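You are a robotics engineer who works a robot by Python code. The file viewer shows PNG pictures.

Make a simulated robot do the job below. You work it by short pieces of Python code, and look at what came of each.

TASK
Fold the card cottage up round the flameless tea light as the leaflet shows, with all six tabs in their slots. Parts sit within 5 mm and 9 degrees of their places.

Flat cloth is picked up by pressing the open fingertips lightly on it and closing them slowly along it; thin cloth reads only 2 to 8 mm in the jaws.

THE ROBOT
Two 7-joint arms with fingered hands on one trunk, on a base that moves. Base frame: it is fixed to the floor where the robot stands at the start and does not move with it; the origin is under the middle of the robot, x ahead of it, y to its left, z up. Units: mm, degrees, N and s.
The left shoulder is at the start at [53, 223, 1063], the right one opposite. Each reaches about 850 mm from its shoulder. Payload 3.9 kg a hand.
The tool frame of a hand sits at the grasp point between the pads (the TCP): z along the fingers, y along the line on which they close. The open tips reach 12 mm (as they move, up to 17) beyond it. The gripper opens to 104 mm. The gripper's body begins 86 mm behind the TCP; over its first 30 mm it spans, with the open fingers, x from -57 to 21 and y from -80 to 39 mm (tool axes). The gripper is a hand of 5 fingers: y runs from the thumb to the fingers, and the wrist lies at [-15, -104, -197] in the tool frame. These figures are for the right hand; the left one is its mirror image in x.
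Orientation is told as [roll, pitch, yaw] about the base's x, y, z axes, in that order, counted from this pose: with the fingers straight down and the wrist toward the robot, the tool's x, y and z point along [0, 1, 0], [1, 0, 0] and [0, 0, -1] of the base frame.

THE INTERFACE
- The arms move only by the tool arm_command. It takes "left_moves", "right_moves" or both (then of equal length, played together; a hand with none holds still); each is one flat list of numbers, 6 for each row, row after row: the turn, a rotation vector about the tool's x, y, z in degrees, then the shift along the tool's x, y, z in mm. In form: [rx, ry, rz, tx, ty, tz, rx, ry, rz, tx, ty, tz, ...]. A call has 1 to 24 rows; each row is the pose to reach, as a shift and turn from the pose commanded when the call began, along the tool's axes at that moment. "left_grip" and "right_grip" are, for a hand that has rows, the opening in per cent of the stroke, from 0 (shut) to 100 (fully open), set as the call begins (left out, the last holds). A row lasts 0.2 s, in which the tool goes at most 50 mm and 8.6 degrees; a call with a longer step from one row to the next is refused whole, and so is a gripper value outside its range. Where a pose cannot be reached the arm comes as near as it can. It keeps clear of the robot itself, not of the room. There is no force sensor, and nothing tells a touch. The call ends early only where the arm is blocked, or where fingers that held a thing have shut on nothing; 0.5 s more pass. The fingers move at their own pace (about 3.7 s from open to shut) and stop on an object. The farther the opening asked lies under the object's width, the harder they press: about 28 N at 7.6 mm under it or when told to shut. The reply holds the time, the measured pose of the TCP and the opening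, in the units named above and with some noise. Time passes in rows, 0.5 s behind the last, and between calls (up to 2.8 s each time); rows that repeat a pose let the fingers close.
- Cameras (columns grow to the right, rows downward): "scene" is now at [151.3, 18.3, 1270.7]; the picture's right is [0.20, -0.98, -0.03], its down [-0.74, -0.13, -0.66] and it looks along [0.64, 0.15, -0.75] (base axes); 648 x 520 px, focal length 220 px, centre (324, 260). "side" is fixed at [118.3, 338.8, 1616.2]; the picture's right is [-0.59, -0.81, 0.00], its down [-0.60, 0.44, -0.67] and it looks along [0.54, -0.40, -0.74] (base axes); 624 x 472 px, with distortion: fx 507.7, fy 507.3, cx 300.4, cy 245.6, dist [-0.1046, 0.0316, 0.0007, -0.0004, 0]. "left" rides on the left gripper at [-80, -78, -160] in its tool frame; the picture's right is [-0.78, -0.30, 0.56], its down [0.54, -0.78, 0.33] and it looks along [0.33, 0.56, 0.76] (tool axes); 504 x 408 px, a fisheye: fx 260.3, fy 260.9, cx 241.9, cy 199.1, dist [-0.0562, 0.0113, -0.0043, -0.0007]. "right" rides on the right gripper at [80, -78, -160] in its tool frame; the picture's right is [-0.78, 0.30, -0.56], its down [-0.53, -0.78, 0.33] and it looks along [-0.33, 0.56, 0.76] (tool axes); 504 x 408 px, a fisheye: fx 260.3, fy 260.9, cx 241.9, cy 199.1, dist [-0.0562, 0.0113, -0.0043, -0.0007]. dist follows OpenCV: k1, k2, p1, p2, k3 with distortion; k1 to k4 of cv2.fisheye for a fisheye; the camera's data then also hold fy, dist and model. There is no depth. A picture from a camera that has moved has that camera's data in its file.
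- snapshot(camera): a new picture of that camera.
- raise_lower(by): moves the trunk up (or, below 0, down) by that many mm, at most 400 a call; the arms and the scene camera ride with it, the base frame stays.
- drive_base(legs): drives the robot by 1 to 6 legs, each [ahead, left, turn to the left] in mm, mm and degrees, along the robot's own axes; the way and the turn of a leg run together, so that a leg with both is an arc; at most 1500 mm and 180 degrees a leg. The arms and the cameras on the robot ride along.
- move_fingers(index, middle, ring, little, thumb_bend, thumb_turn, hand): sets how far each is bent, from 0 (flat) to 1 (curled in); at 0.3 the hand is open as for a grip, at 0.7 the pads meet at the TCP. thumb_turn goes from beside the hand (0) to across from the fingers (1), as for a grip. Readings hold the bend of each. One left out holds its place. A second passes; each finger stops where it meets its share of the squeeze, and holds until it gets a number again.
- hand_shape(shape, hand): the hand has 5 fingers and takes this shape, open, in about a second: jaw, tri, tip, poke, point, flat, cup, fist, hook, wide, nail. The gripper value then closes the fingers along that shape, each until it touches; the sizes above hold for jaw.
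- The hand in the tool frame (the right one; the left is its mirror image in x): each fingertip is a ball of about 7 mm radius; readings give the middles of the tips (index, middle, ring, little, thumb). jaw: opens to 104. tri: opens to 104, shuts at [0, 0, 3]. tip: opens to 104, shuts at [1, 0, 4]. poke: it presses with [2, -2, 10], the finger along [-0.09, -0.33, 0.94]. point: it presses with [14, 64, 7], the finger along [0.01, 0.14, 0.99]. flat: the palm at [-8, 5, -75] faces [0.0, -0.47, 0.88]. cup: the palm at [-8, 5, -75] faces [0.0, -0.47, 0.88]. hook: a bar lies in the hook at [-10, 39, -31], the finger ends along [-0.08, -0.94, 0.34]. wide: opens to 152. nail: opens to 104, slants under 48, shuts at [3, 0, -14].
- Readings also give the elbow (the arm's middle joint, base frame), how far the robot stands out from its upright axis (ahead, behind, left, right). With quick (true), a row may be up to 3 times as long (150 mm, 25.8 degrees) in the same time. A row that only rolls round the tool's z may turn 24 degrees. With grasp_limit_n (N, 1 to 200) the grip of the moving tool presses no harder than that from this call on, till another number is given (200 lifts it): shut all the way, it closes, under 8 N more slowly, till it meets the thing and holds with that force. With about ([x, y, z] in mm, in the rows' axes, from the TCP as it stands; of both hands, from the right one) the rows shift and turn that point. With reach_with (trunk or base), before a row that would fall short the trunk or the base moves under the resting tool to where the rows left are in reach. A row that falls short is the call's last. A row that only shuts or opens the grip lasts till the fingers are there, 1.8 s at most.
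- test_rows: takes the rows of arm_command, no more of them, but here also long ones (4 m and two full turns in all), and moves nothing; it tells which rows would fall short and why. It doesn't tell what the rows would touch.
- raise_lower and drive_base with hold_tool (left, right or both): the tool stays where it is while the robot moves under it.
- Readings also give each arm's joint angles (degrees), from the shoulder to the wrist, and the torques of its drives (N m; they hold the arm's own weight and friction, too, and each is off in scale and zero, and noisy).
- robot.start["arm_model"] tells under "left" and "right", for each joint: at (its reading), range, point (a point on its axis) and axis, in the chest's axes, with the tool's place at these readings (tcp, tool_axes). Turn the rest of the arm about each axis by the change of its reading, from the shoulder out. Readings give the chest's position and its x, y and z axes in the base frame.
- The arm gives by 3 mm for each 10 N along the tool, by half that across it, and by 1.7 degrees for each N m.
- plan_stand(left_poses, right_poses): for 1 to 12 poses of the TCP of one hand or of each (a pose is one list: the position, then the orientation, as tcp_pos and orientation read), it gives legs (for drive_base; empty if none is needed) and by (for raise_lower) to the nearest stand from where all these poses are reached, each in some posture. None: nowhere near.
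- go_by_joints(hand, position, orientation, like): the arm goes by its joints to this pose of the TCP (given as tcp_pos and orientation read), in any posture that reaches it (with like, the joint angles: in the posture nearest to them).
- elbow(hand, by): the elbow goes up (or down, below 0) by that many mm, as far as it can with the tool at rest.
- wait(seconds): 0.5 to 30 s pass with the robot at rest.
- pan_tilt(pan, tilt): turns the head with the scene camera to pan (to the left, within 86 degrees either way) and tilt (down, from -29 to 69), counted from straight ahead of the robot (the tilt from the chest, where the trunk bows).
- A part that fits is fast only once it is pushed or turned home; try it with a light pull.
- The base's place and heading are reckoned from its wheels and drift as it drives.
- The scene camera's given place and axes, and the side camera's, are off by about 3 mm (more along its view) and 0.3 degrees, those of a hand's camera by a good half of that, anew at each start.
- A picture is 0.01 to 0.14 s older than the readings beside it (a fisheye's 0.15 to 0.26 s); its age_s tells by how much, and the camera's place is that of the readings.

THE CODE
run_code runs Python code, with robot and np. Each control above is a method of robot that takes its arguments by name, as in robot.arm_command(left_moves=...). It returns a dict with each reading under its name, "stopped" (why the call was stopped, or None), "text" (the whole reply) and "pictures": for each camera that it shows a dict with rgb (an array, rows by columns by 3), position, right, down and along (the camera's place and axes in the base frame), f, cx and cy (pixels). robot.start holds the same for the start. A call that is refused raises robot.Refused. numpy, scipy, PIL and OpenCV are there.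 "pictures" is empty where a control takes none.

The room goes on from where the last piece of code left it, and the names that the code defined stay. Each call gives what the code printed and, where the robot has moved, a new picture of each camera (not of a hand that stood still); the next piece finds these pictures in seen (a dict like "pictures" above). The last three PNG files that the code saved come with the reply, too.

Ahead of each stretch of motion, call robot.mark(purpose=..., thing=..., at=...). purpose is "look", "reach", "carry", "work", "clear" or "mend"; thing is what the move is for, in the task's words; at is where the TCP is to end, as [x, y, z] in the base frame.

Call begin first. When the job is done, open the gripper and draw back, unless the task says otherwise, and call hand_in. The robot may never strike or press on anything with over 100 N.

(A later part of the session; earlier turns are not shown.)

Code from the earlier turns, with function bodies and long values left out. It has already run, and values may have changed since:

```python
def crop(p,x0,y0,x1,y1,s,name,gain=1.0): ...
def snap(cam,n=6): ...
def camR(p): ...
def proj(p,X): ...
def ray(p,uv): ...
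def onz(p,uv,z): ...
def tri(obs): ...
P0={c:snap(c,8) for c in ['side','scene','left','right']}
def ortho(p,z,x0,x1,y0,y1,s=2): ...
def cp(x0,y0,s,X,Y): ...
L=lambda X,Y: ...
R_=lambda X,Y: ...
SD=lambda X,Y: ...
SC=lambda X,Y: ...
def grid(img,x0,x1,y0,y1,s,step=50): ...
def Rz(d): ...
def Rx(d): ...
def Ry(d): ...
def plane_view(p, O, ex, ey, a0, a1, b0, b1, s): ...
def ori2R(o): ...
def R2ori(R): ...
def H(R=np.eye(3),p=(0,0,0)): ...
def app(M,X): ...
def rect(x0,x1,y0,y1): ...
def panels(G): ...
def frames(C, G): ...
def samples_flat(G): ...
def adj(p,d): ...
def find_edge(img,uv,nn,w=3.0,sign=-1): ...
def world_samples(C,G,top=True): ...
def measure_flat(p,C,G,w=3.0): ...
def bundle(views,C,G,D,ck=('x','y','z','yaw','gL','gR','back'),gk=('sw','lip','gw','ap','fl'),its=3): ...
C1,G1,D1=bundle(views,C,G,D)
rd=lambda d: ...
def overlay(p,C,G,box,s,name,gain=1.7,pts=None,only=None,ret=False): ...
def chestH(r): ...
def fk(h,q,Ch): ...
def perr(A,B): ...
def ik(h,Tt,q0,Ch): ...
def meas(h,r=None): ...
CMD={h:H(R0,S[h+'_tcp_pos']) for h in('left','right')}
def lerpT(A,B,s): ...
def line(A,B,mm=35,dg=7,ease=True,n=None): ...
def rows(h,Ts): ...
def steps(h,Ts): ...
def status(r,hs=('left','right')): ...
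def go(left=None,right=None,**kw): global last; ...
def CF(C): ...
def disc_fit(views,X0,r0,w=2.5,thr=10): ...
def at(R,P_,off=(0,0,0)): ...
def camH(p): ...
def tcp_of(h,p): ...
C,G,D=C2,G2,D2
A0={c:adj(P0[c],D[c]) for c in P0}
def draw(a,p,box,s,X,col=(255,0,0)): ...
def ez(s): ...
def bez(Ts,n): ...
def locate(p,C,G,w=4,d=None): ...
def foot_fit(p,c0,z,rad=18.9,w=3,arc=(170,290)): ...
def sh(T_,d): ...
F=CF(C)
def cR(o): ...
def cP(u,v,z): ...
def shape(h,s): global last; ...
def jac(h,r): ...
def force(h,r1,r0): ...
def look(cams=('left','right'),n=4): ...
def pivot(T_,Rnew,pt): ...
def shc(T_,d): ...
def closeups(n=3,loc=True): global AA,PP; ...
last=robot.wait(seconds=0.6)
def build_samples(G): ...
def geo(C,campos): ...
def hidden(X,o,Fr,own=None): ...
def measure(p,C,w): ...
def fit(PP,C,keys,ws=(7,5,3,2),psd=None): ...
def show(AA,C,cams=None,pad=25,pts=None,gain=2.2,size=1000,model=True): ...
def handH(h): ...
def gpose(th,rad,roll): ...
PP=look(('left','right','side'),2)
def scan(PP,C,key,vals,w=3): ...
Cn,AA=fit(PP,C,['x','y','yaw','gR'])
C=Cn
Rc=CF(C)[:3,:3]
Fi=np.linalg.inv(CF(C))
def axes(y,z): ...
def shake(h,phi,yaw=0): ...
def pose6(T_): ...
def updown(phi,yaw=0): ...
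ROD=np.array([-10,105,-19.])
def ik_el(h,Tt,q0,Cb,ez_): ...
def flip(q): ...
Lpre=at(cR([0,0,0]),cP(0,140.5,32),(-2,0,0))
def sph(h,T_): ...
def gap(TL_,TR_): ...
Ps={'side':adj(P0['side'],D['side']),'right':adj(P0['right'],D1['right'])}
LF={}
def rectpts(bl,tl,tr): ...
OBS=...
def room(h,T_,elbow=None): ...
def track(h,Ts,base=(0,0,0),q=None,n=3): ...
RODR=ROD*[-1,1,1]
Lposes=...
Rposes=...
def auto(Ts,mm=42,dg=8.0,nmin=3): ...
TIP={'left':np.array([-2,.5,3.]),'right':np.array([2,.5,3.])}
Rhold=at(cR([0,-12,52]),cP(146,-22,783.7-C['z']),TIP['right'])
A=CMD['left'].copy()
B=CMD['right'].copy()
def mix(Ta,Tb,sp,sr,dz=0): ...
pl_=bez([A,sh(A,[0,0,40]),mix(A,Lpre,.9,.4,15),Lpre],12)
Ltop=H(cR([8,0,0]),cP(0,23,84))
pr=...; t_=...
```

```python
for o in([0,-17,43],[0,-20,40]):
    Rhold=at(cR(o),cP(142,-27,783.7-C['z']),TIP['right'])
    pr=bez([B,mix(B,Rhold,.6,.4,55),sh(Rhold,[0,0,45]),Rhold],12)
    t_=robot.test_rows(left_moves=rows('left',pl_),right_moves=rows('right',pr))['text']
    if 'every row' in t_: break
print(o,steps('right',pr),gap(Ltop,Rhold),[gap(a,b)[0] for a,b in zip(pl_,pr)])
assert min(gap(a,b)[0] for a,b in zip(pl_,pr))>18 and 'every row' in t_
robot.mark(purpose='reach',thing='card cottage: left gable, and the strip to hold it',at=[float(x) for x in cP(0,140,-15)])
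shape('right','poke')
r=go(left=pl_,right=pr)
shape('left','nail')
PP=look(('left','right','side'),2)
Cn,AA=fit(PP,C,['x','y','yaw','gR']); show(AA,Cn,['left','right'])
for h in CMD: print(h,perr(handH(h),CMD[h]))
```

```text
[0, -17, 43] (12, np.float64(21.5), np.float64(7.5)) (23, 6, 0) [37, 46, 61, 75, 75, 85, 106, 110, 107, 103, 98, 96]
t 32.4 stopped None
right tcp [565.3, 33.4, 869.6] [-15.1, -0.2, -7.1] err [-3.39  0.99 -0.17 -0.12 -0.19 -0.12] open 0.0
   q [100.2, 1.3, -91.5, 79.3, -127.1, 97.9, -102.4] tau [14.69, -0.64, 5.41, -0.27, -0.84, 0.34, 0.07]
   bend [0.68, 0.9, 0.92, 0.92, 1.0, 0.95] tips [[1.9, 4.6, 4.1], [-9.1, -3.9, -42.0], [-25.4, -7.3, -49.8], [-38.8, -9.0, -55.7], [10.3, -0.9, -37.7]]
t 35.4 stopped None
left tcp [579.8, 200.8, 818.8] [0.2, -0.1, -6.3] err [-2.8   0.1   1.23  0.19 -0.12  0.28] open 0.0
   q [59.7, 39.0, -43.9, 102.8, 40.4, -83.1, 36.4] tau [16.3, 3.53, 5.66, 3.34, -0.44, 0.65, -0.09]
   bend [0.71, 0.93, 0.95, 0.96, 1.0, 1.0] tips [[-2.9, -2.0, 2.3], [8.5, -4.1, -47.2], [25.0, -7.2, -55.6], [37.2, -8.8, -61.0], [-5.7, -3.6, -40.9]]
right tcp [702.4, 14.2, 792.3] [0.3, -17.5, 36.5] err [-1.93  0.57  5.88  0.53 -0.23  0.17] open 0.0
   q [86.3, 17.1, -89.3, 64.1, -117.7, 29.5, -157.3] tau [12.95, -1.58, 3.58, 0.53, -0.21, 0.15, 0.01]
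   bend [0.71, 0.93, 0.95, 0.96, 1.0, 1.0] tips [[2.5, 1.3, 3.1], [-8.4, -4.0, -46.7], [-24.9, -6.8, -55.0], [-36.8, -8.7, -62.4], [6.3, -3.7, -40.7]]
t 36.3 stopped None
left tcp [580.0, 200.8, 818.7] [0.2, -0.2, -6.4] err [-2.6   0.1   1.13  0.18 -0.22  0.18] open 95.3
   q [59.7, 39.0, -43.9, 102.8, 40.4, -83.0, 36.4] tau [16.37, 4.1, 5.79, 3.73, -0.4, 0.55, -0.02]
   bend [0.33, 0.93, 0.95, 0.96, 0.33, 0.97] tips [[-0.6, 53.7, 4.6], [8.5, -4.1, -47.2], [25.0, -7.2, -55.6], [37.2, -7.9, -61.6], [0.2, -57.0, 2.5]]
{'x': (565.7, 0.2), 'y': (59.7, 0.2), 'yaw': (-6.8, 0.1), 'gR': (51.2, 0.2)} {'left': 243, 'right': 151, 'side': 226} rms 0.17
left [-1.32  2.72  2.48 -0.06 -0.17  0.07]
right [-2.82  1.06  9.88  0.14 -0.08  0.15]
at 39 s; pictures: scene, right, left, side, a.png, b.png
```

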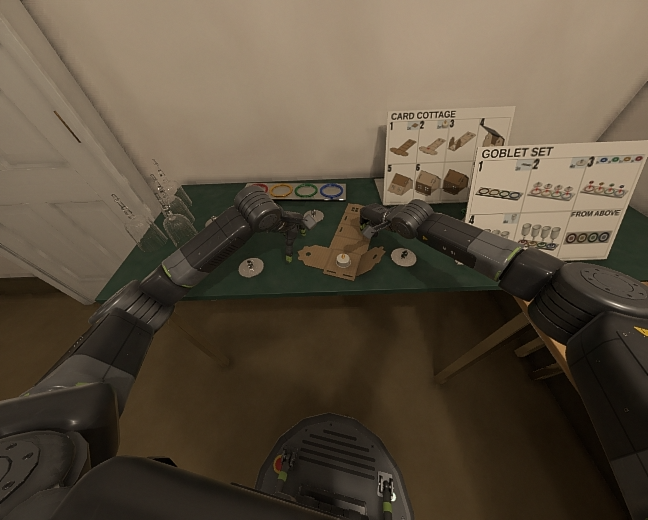

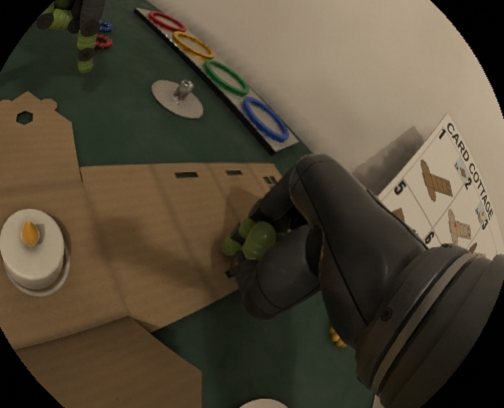

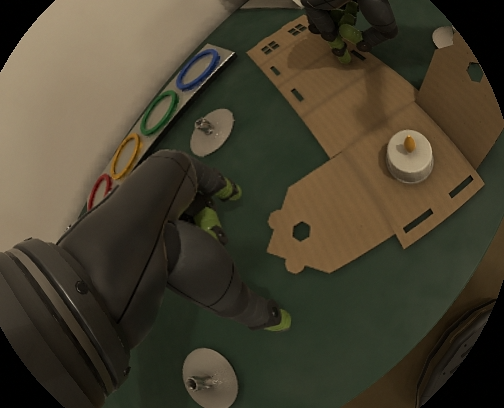

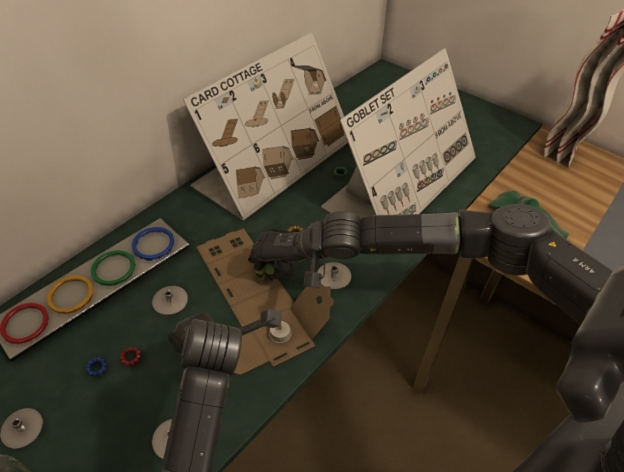

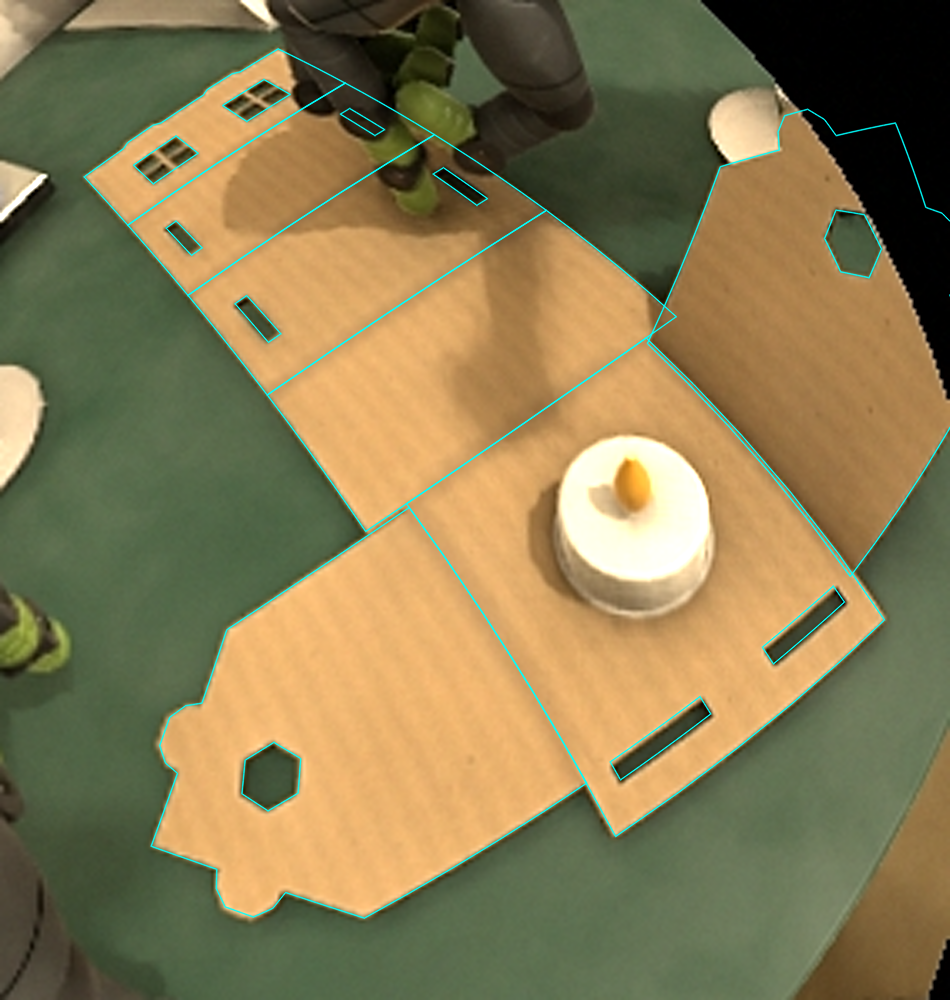

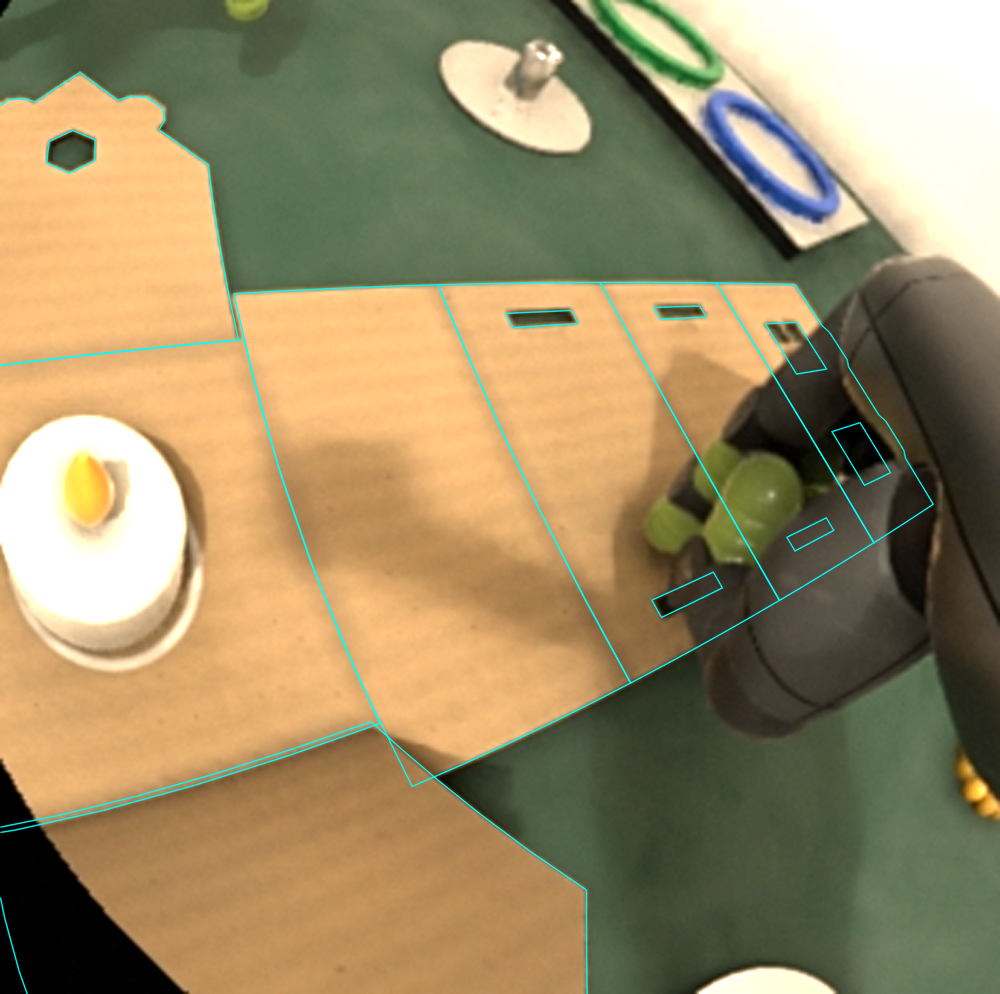

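```python
def setC(Cn):
    global C,Rc,F,Fi
    C=dict(Cn); C['roll']=0.; C['pitch']=0.; F=CF(C); Rc=F[:3,:3]; Fi=np.linalg.inv(F)
setC(Cn)
print('flame in card',app(Fi,tri([(AA['left'],(409.7,144.5)),(AA['right'],(30,233))])[0]))
TLn=sh(at(cR([0,0,0]),cP(0,44.2+95.8,0),(-2,0,0)),[2.6,-1.5,0]); TLn[2,3]=773.5
A=CMD['left'].copy(); ss=np.interp(np.arange(1,15),[0,4,8,10,12,13,14],[0,.1,.33,.62,.92,.99,1])
r=go(left=[lerpT(A,TLn,s) for s in ss],left_grip=24,right=[sh(CMD['right'],[0,0,-.8])]); freeL=dict(last)
PP=look(('left','right','side'),3)
Cn,AA=fit(PP,C,['x','y','yaw','gR']); setC(Cn)
for h in CMD: print(h,perr(handH(h),CMD[h]))
tl=app(meas('left'),last['left_fingertips'])[[0,4]]; print(app(Fi,tl))
overlay(AA['left'],C,G,(180,165,330,325),7,'a.png',2.4,pts=tl)
overlay(AA['right'],C,G,(0,40,100,140),10,'b.png',2.4,pts=tl)
```

```text
flame in card [-1.11  1.12 26.75]
t 44.5 stopped None
left tcp [583.2, 199.7, 774.8] [-0.1, -0.1, -7.1] err [-1.91  0.54  1.3  -0.11 -0.09 -0.32] open 25.7
   q [55.6, 38.2, -45.3, 100.0, 37.3, -77.3, 35.7] tau [14.93, 4.2, 5.23, 2.9, -0.38, 0.39, -0.14]
   bend [0.71, 0.93, 0.95, 0.96, 0.5, 1.0] tips [[-2.1, 19.7, -13.8], [9.0, -3.7, -47.3], [25.0, -7.2, -55.6], [35.9, -8.4, -60.8], [-1.9, -21.0, -15.1]]
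right tcp [701.5, 14.5, 792.1] [0.2, -17.4, 36.5] err [-2.83  0.87  6.48  0.39 -0.21  0.14] open 0.0
   q [86.2, 17.0, -89.4, 63.9, -117.6, 29.3, -157.5] tau [12.75, -0.38, 3.82, 0.22, -0.36, 0.12, -0.03]
   bend [0.7, 0.93, 0.95, 0.96, 1.0, 1.0] tips [[1.9, 2.1, 3.5], [-8.4, -4.0, -46.7], [-24.9, -6.8, -55.0], [-36.8, -8.7, -62.4], [6.3, -3.7, -40.7]]
{'x': (567.0, 0.2), 'y': (60.0, 0.2), 'yaw': (-6.5, 0.1), 'gR': (51.0, 0.2)} {'left': 222, 'right': 150, 'side': 234} rms 0.18
left [-0.68  1.65  4.23 -0.1  -0.06 -0.21]
right [-2.43  1.49  9.94  0.18 -0.05  0.13]
[[ 19.9  138.38   3.07]
 [-20.8  139.     4.3 ]]
at 45 s; pictures: scene, left, side, a.png, b.png
```

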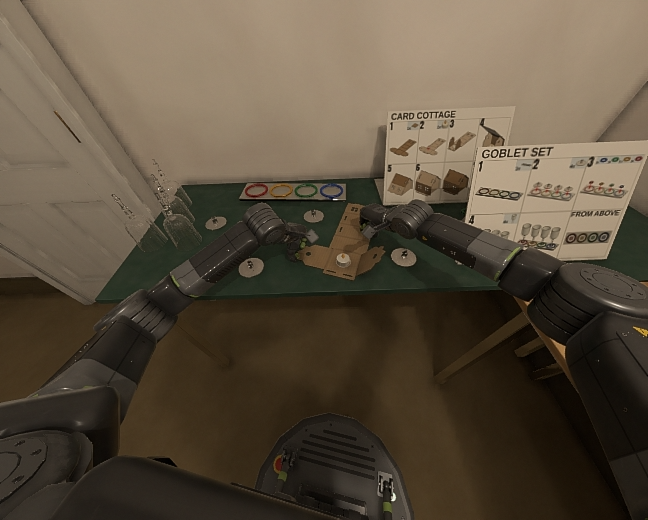

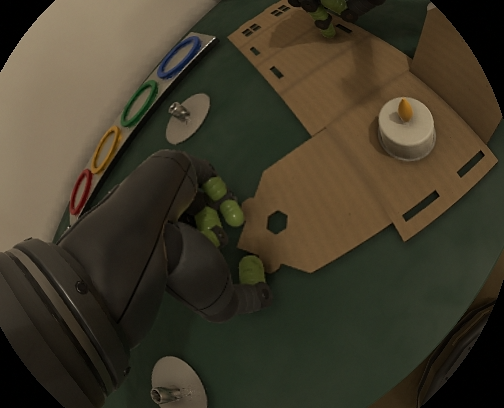

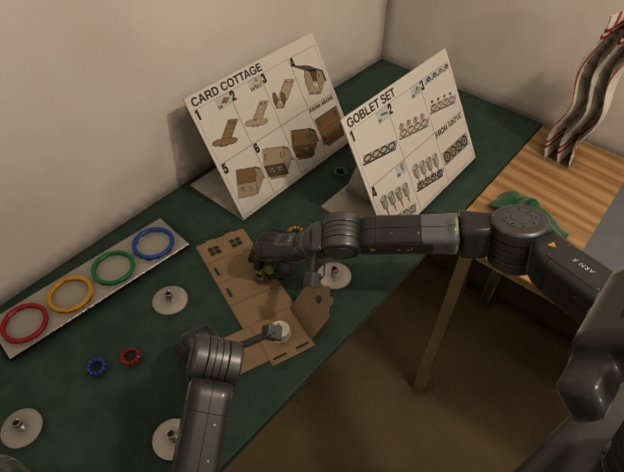

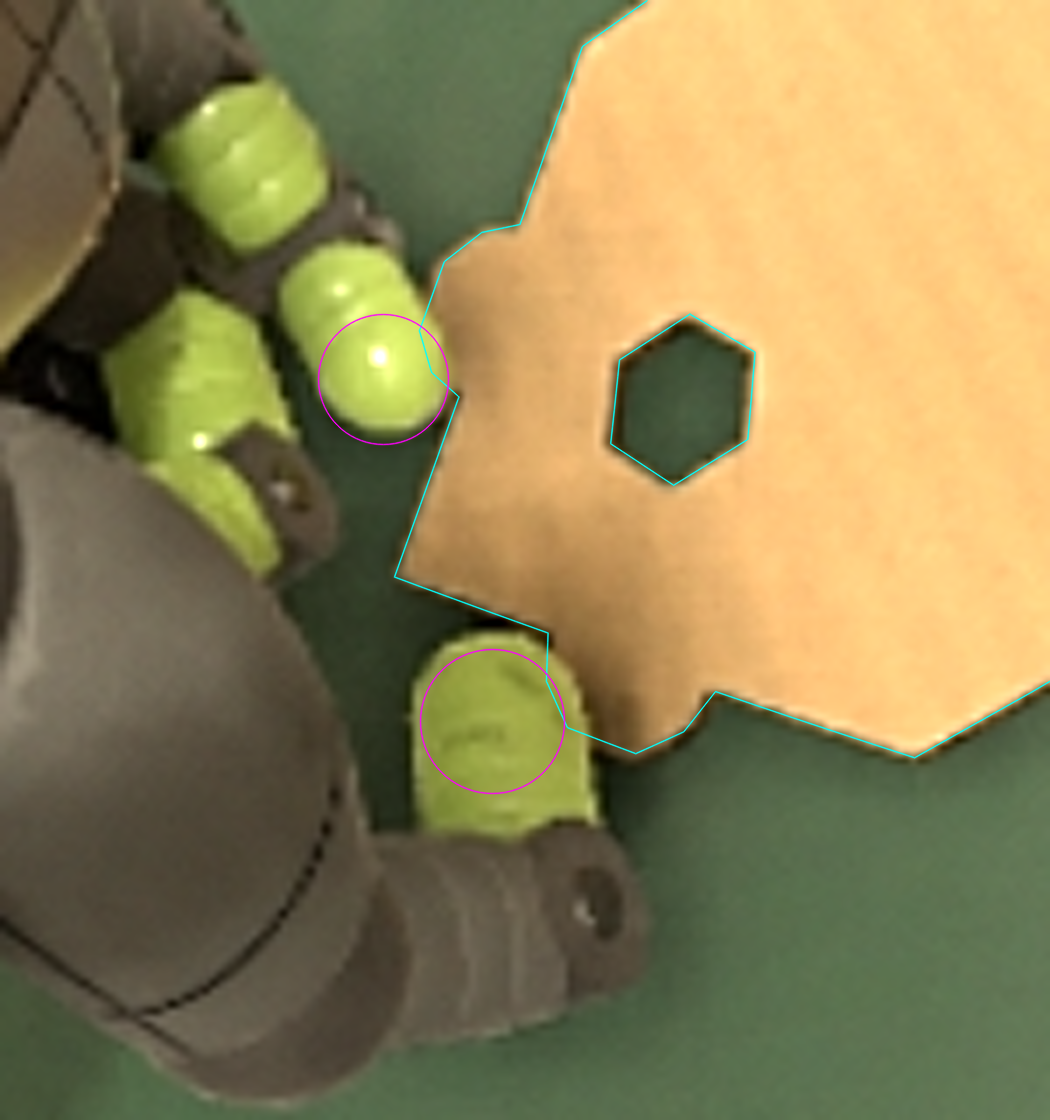

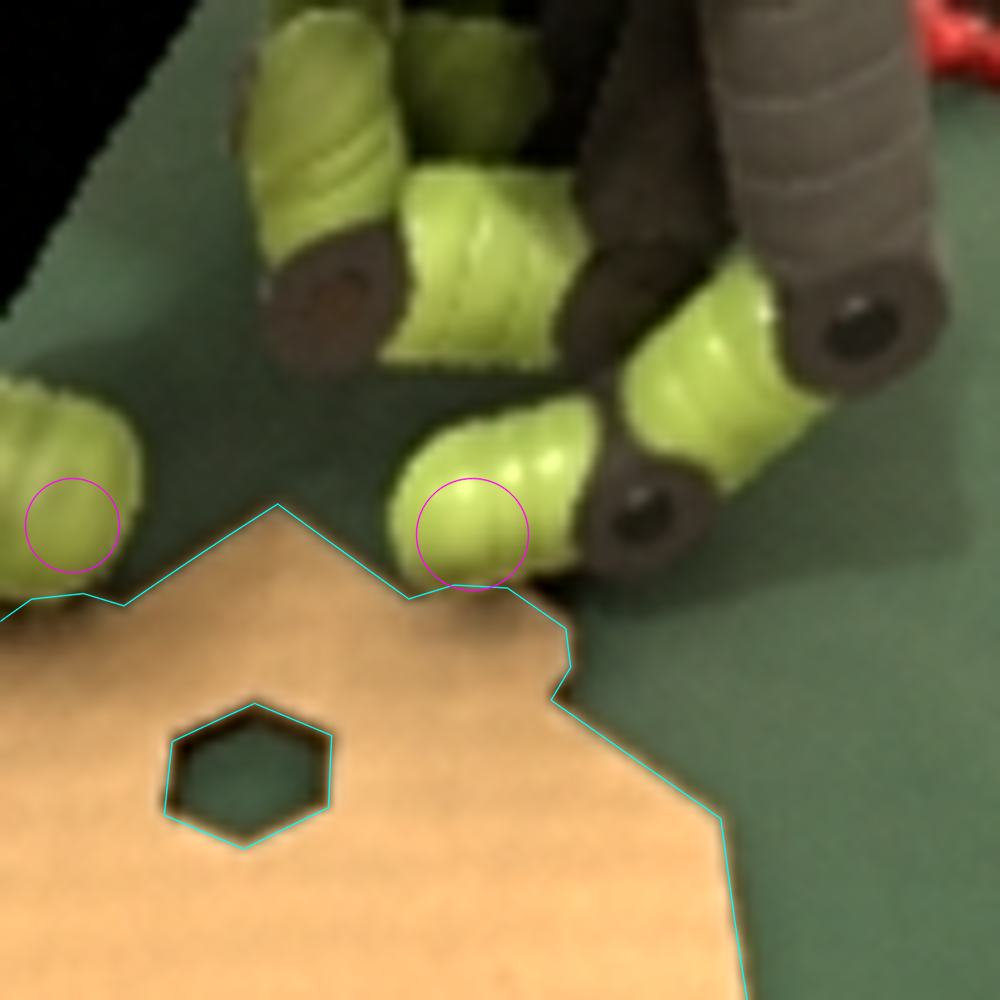

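```python
Q=[]
for nm,a,b in[('idx tip',(385,368),(462,510)),('thumb tip',(497,712),(60,495))]:
    X,e=tri([(AA['left'],cp(180,165,7,*a)),(AA['right'],cp(0,40,10,*b))]); Q.append(app(Fi,X)); print(nm,app(Fi,X),app(np.linalg.inv(handH('left')),X),e)
m=np.mean(Q,0); dlt=np.clip([-m[0],44.2+96.2-m[1],0],-3,3); dlt[2]=-4.5; print(dlt)
T_=shc(CMD['left'],dlt)
r=go(left=[sh(T_,[0,0,2.5]),T_]); print('F',force('left',r,freeL))
```

```text
idx tip [ 17.91 135.37   7.73] [ -6.42  16.63 -15.54] [array([-0., -0.]), array([-0.,  0.])]
thumb tip [-22.28 135.38   9.89] [ -6.73 -23.55 -17.75] [array([-0.1, -0. ]), array([-0.,  0.])]
[ 2.19  3.   -4.5 ]
t 45.3 stopped None
left tcp [584.8, 201.9, 774.8] [-0.2, -0.2, -7.0] err [-2.83  0.01  5.8  -0.22 -0.17 -0.22] open 25.3
   q [55.5, 38.3, -45.1, 99.3, 37.6, -76.6, 35.2] tau [13.11, 4.41, 4.0, 1.29, -0.55, 0.11, -0.21]
   bend [0.71, 0.93, 0.95, 0.96, 0.5, 1.0] tips [[-1.4, 20.0, -13.3], [9.0, -3.7, -47.3], [25.0, -7.2, -55.6], [35.9, -8.4, -60.8], [-2.7, -20.4, -15.4]]
right tcp [700.6, 15.1, 791.1] [0.2, -17.4, 36.5] err [-3.73  1.47  5.48  0.39 -0.21  0.14] open 0.0
   q [86.1, 17.0, -89.4, 63.7, -117.4, 29.2, -157.7] tau [12.96, -0.8, 3.87, -0.04, -0.32, 0.05, -0.07]
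   bend [0.69, 0.93, 0.95, 0.96, 1.0, 1.0] tips [[1.8, 2.7, 3.9], [-8.4, -4.0, -46.7], [-24.9, -6.8, -55.0], [-36.8, -8.7, -62.4], [6.3, -3.7, -40.7]]
F [-2.22 -0.65  5.09]
at 45 s; pictures: scene, side
```

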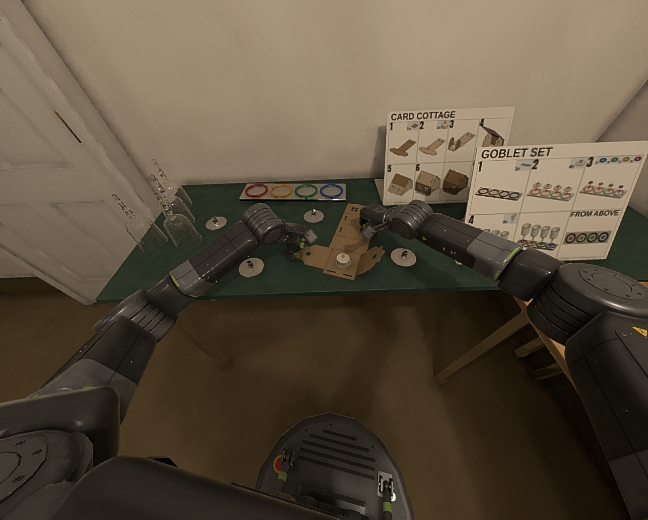

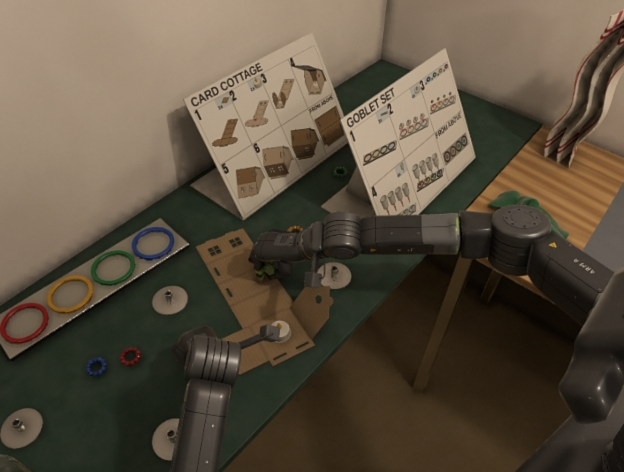

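```python
def lookL():
    global PP,AA
    PP=look(('left','right','side'),3)
    Cn,AA=fit(PP,C,['x','y','yaw','gR']); setC(Cn)
    print('left',perr(handH('left'),CMD['left']),app(Fi@handH('left'),np.array(last['left_fingertips'])[[0,4]]+FO['left']))
    overlay(AA['left'],None,G,(180,165,330,325),7,'a.png',2.2)
    overlay(AA['right'],None,G,(0,40,100,140),10,'b.png',2.2)
FO={'left':np.array([-4.6,-2.8,-2.2]),'right':np.array([3.4,-2.5,-1.1])}
lookL()
```

```text
{'x': (567.1, 0.2), 'y': (60.1, 0.2), 'yaw': (-6.6, 0.1), 'gR': (51.0, 0.2)} {'left': 216, 'right': 150, 'side': 238} rms 0.17
left [-1.15  1.59  7.06 -0.21 -0.13 -0.23] [[ 19.97 138.61   6.06]
 [-20.45 137.63   8.06]]
at 45 s; pictures: a.png, b.png
```

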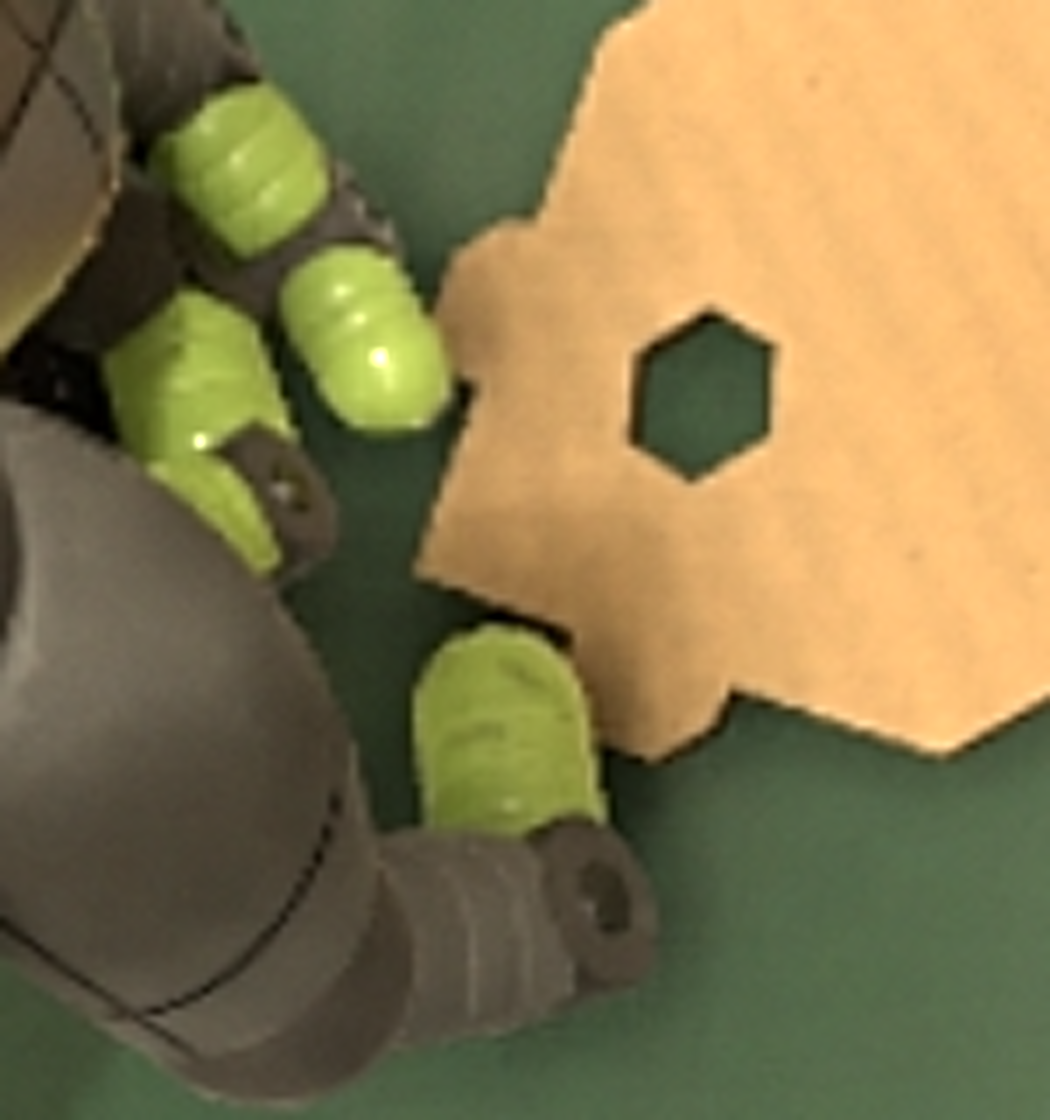

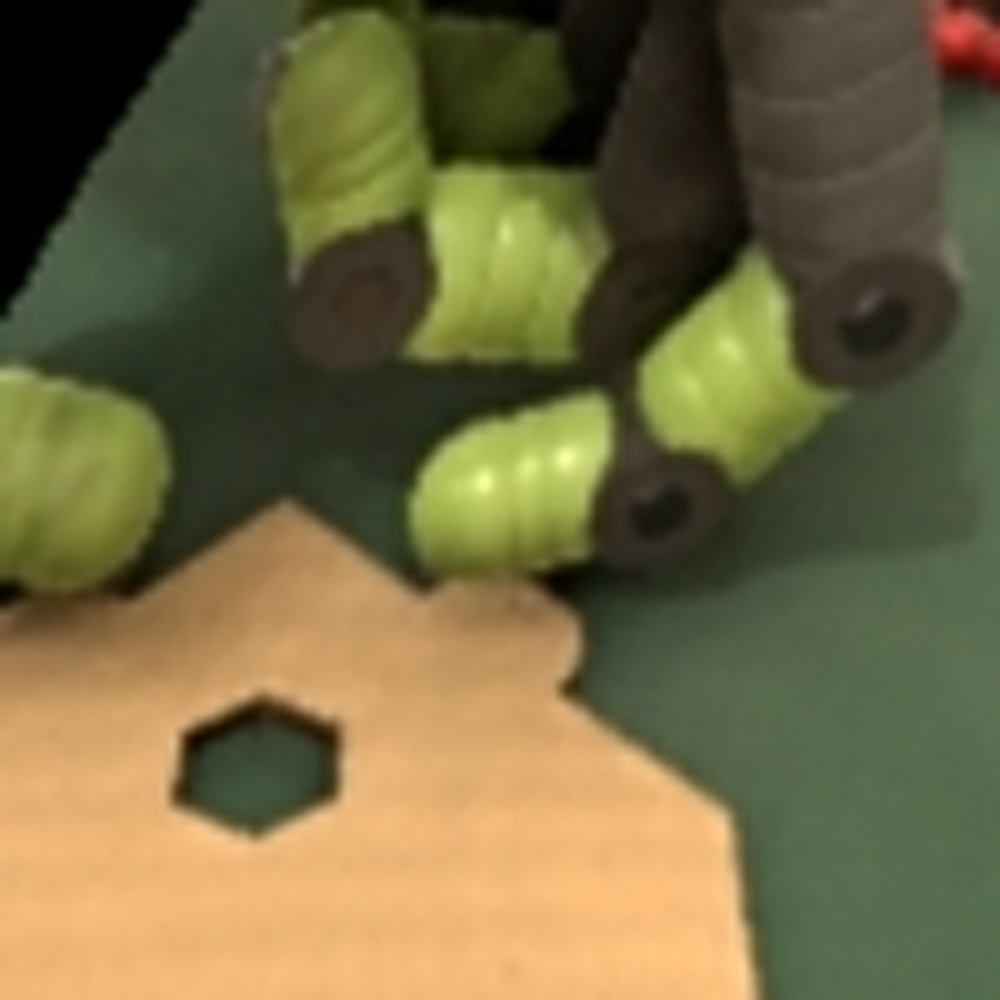

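```python
A=CMD['left'].copy(); T_=shc(A,[0.3,3.0,0.3])
r=go(left=[shc(A,[0,1,2.5]),shc(A,[0.2,3,2.2]),T_,T_]); print('F',force('left',r,freeL))
lookL()
```

```text
t 46.6 stopped None
left tcp [585.7, 205.0, 772.9] [-0.1, -0.2, -7.0] err [-2.57  0.16  3.6  -0.12 -0.19 -0.22] open 25.9
   q [55.3, 38.7, -45.0, 99.2, 37.6, -76.3, 34.9] tau [13.85, 4.72, 4.74, 2.49, -0.48, 0.21, -0.16]
   bend [0.71, 0.93, 0.95, 0.96, 0.5, 1.0] tips [[-1.9, 20.3, -13.5], [9.0, -3.7, -47.3], [25.0, -7.2, -55.6], [35.9, -8.4, -60.8], [-2.1, -19.9, -15.0]]
right tcp [700.8, 15.2, 791.1] [0.2, -17.4, 36.5] err [-3.53  1.57  5.48  0.39 -0.21  0.14] open 0.0
   q [86.2, 17.0, -89.4, 63.9, -117.4, 29.3, -157.6] tau [13.3, -0.04, 3.85, 0.13, -0.44, 0.1, 0.03]
   bend [0.69, 0.93, 0.95, 0.96, 1.0, 1.0] tips [[1.8, 2.7, 3.9], [-8.4, -4.0, -46.7], [-24.9, -6.8, -55.0], [-36.8, -8.7, -62.4], [6.3, -3.7, -40.7]]
F [-0.39 -0.62  1.61]
{'x': (567.1, 0.2), 'y': (60.1, 0.2), 'yaw': (-6.6, 0.1), 'gR': (51.0, 0.2)} {'left': 210, 'right': 150, 'side': 239} rms 0.17
left [-1.26  1.66  5.4  -0.12 -0.13 -0.21] [[ 20.42 141.14   4.88]
 [-19.79 141.25   6.28]]
at 47 s; pictures: scene, side, a.png, b.png
```

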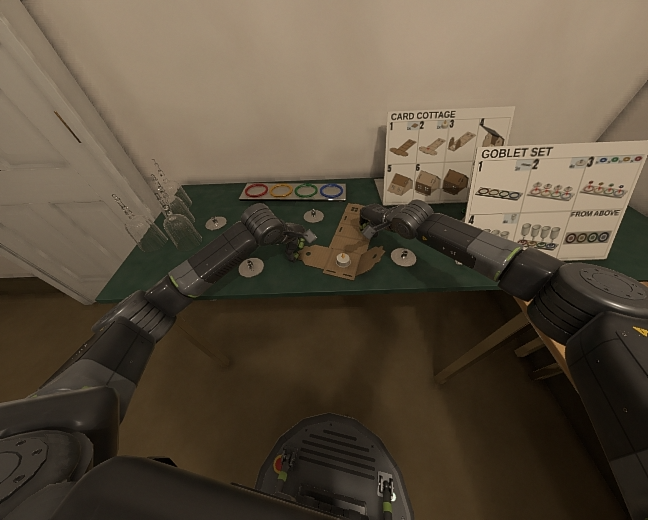

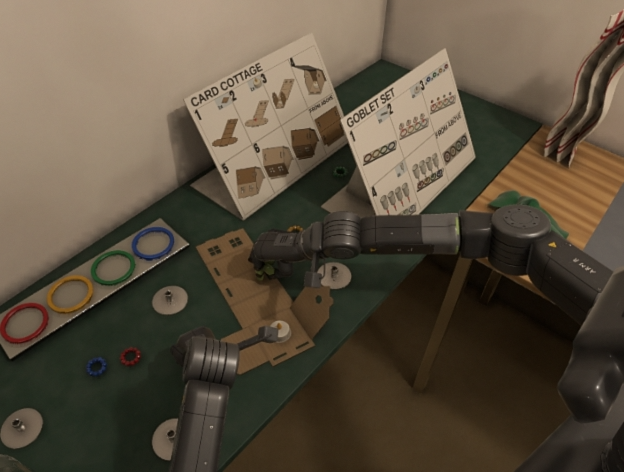

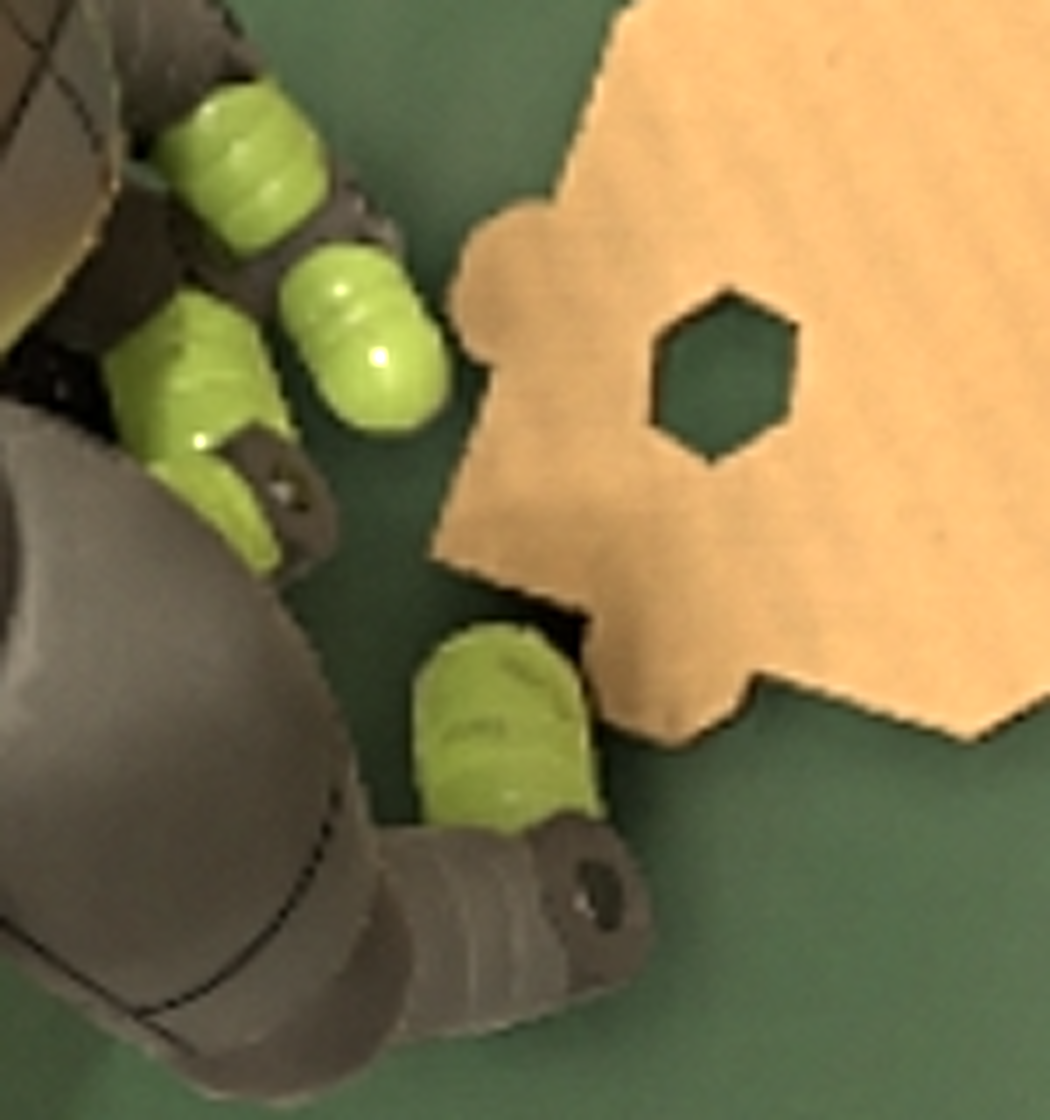

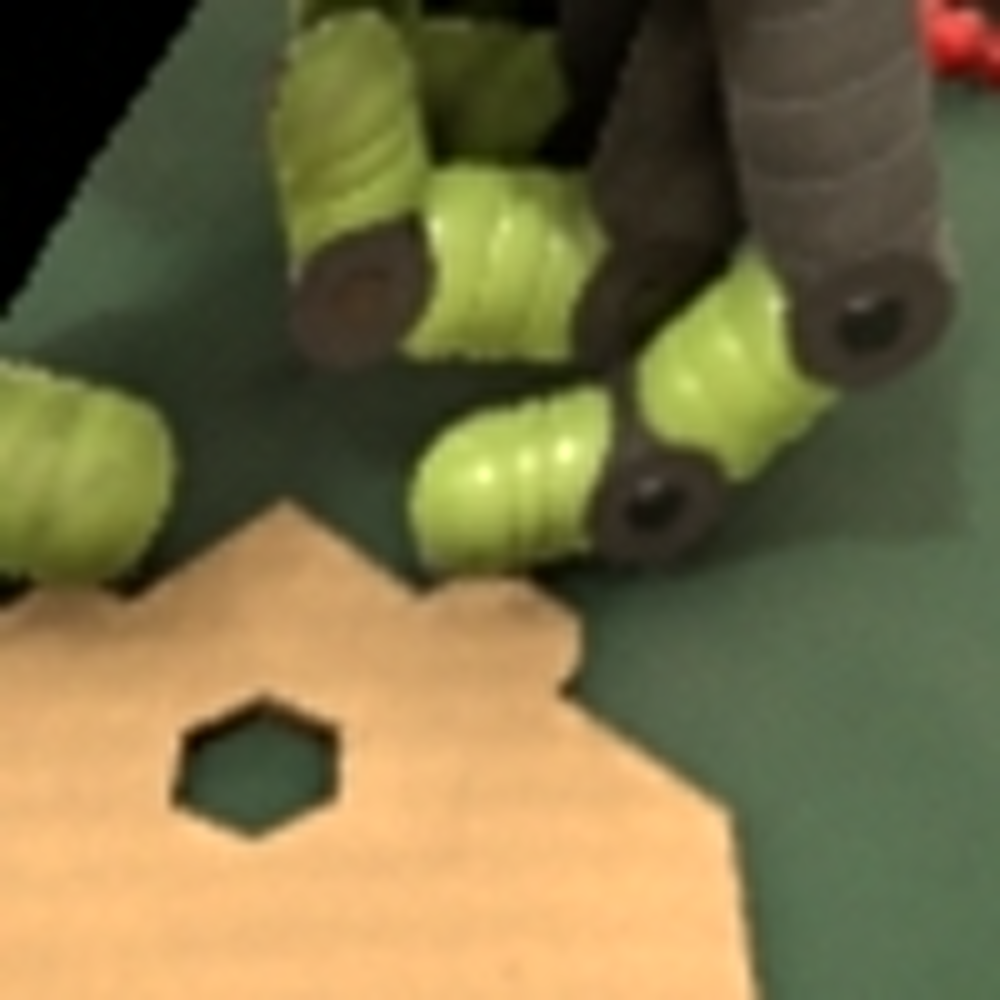

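```python
robot.mark(purpose='work',thing='card cottage: left gable',at=[float(x) for x in cP(0,22,82)])
T_=shc(pivot(CMD['left'],cR([0,-1.5,0]),[-2,0,-14]),[-.3,-.5,-.4])
r=go(left=[T_]*5,left_grip=0,grasp_limit_n=3); print('F',force('left',r,freeL))
lookL()
```

```text
t 48.1 stopped None
left tcp [586.1, 206.5, 772.4] [-0.1, -1.7, -6.7] err [-2.17  2.17  3.5  -0.12 -0.19 -0.14] open 10.3
   q [54.3, 39.1, -44.8, 100.3, 36.0, -75.1, 35.9] tau [13.97, 3.43, 4.23, 3.67, 0.06, 0.22, -0.03]
   bend [0.74, 0.95, 0.97, 0.98, 0.5, 1.0] tips [[-3.0, 10.7, -14.3], [9.0, -3.8, -50.2], [24.9, -7.7, -57.6], [36.8, -8.2, -63.6], [-1.4, -14.6, -15.9]]
right tcp [700.9, 15.0, 791.1] [0.2, -17.3, 36.5] err [-3.43  1.37  5.48  0.33 -0.13  0.14] open 0.0
   q [86.2, 17.1, -89.4, 63.9, -117.5, 29.3, -157.6] tau [12.97, -0.88, 3.88, 0.24, -0.38, -0.14, 0.02]
   bend [0.69, 0.93, 0.95, 0.96, 1.0, 1.0] tips [[1.8, 2.7, 3.9], [-8.4, -4.0, -46.7], [-24.9, -6.8, -55.0], [-36.8, -8.7, -62.4], [6.3, -3.7, -40.7]]
F [1.87 1.3  0.43]
{'x': (567.4, 0.2), 'y': (58.8, 0.2), 'yaw': (-6.0, 0.1), 'gR': (51.0, 0.2)} {'left': 211, 'right': 151, 'side': 243} rms 0.18
left [-0.7   2.99  5.02 -0.09 -0.23 -0.02] [[ 11.87 142.16   5.1 ]
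 [-13.44 144.02   5.93]]
at 48 s; pictures: scene, left, side, a.png, b.png
```

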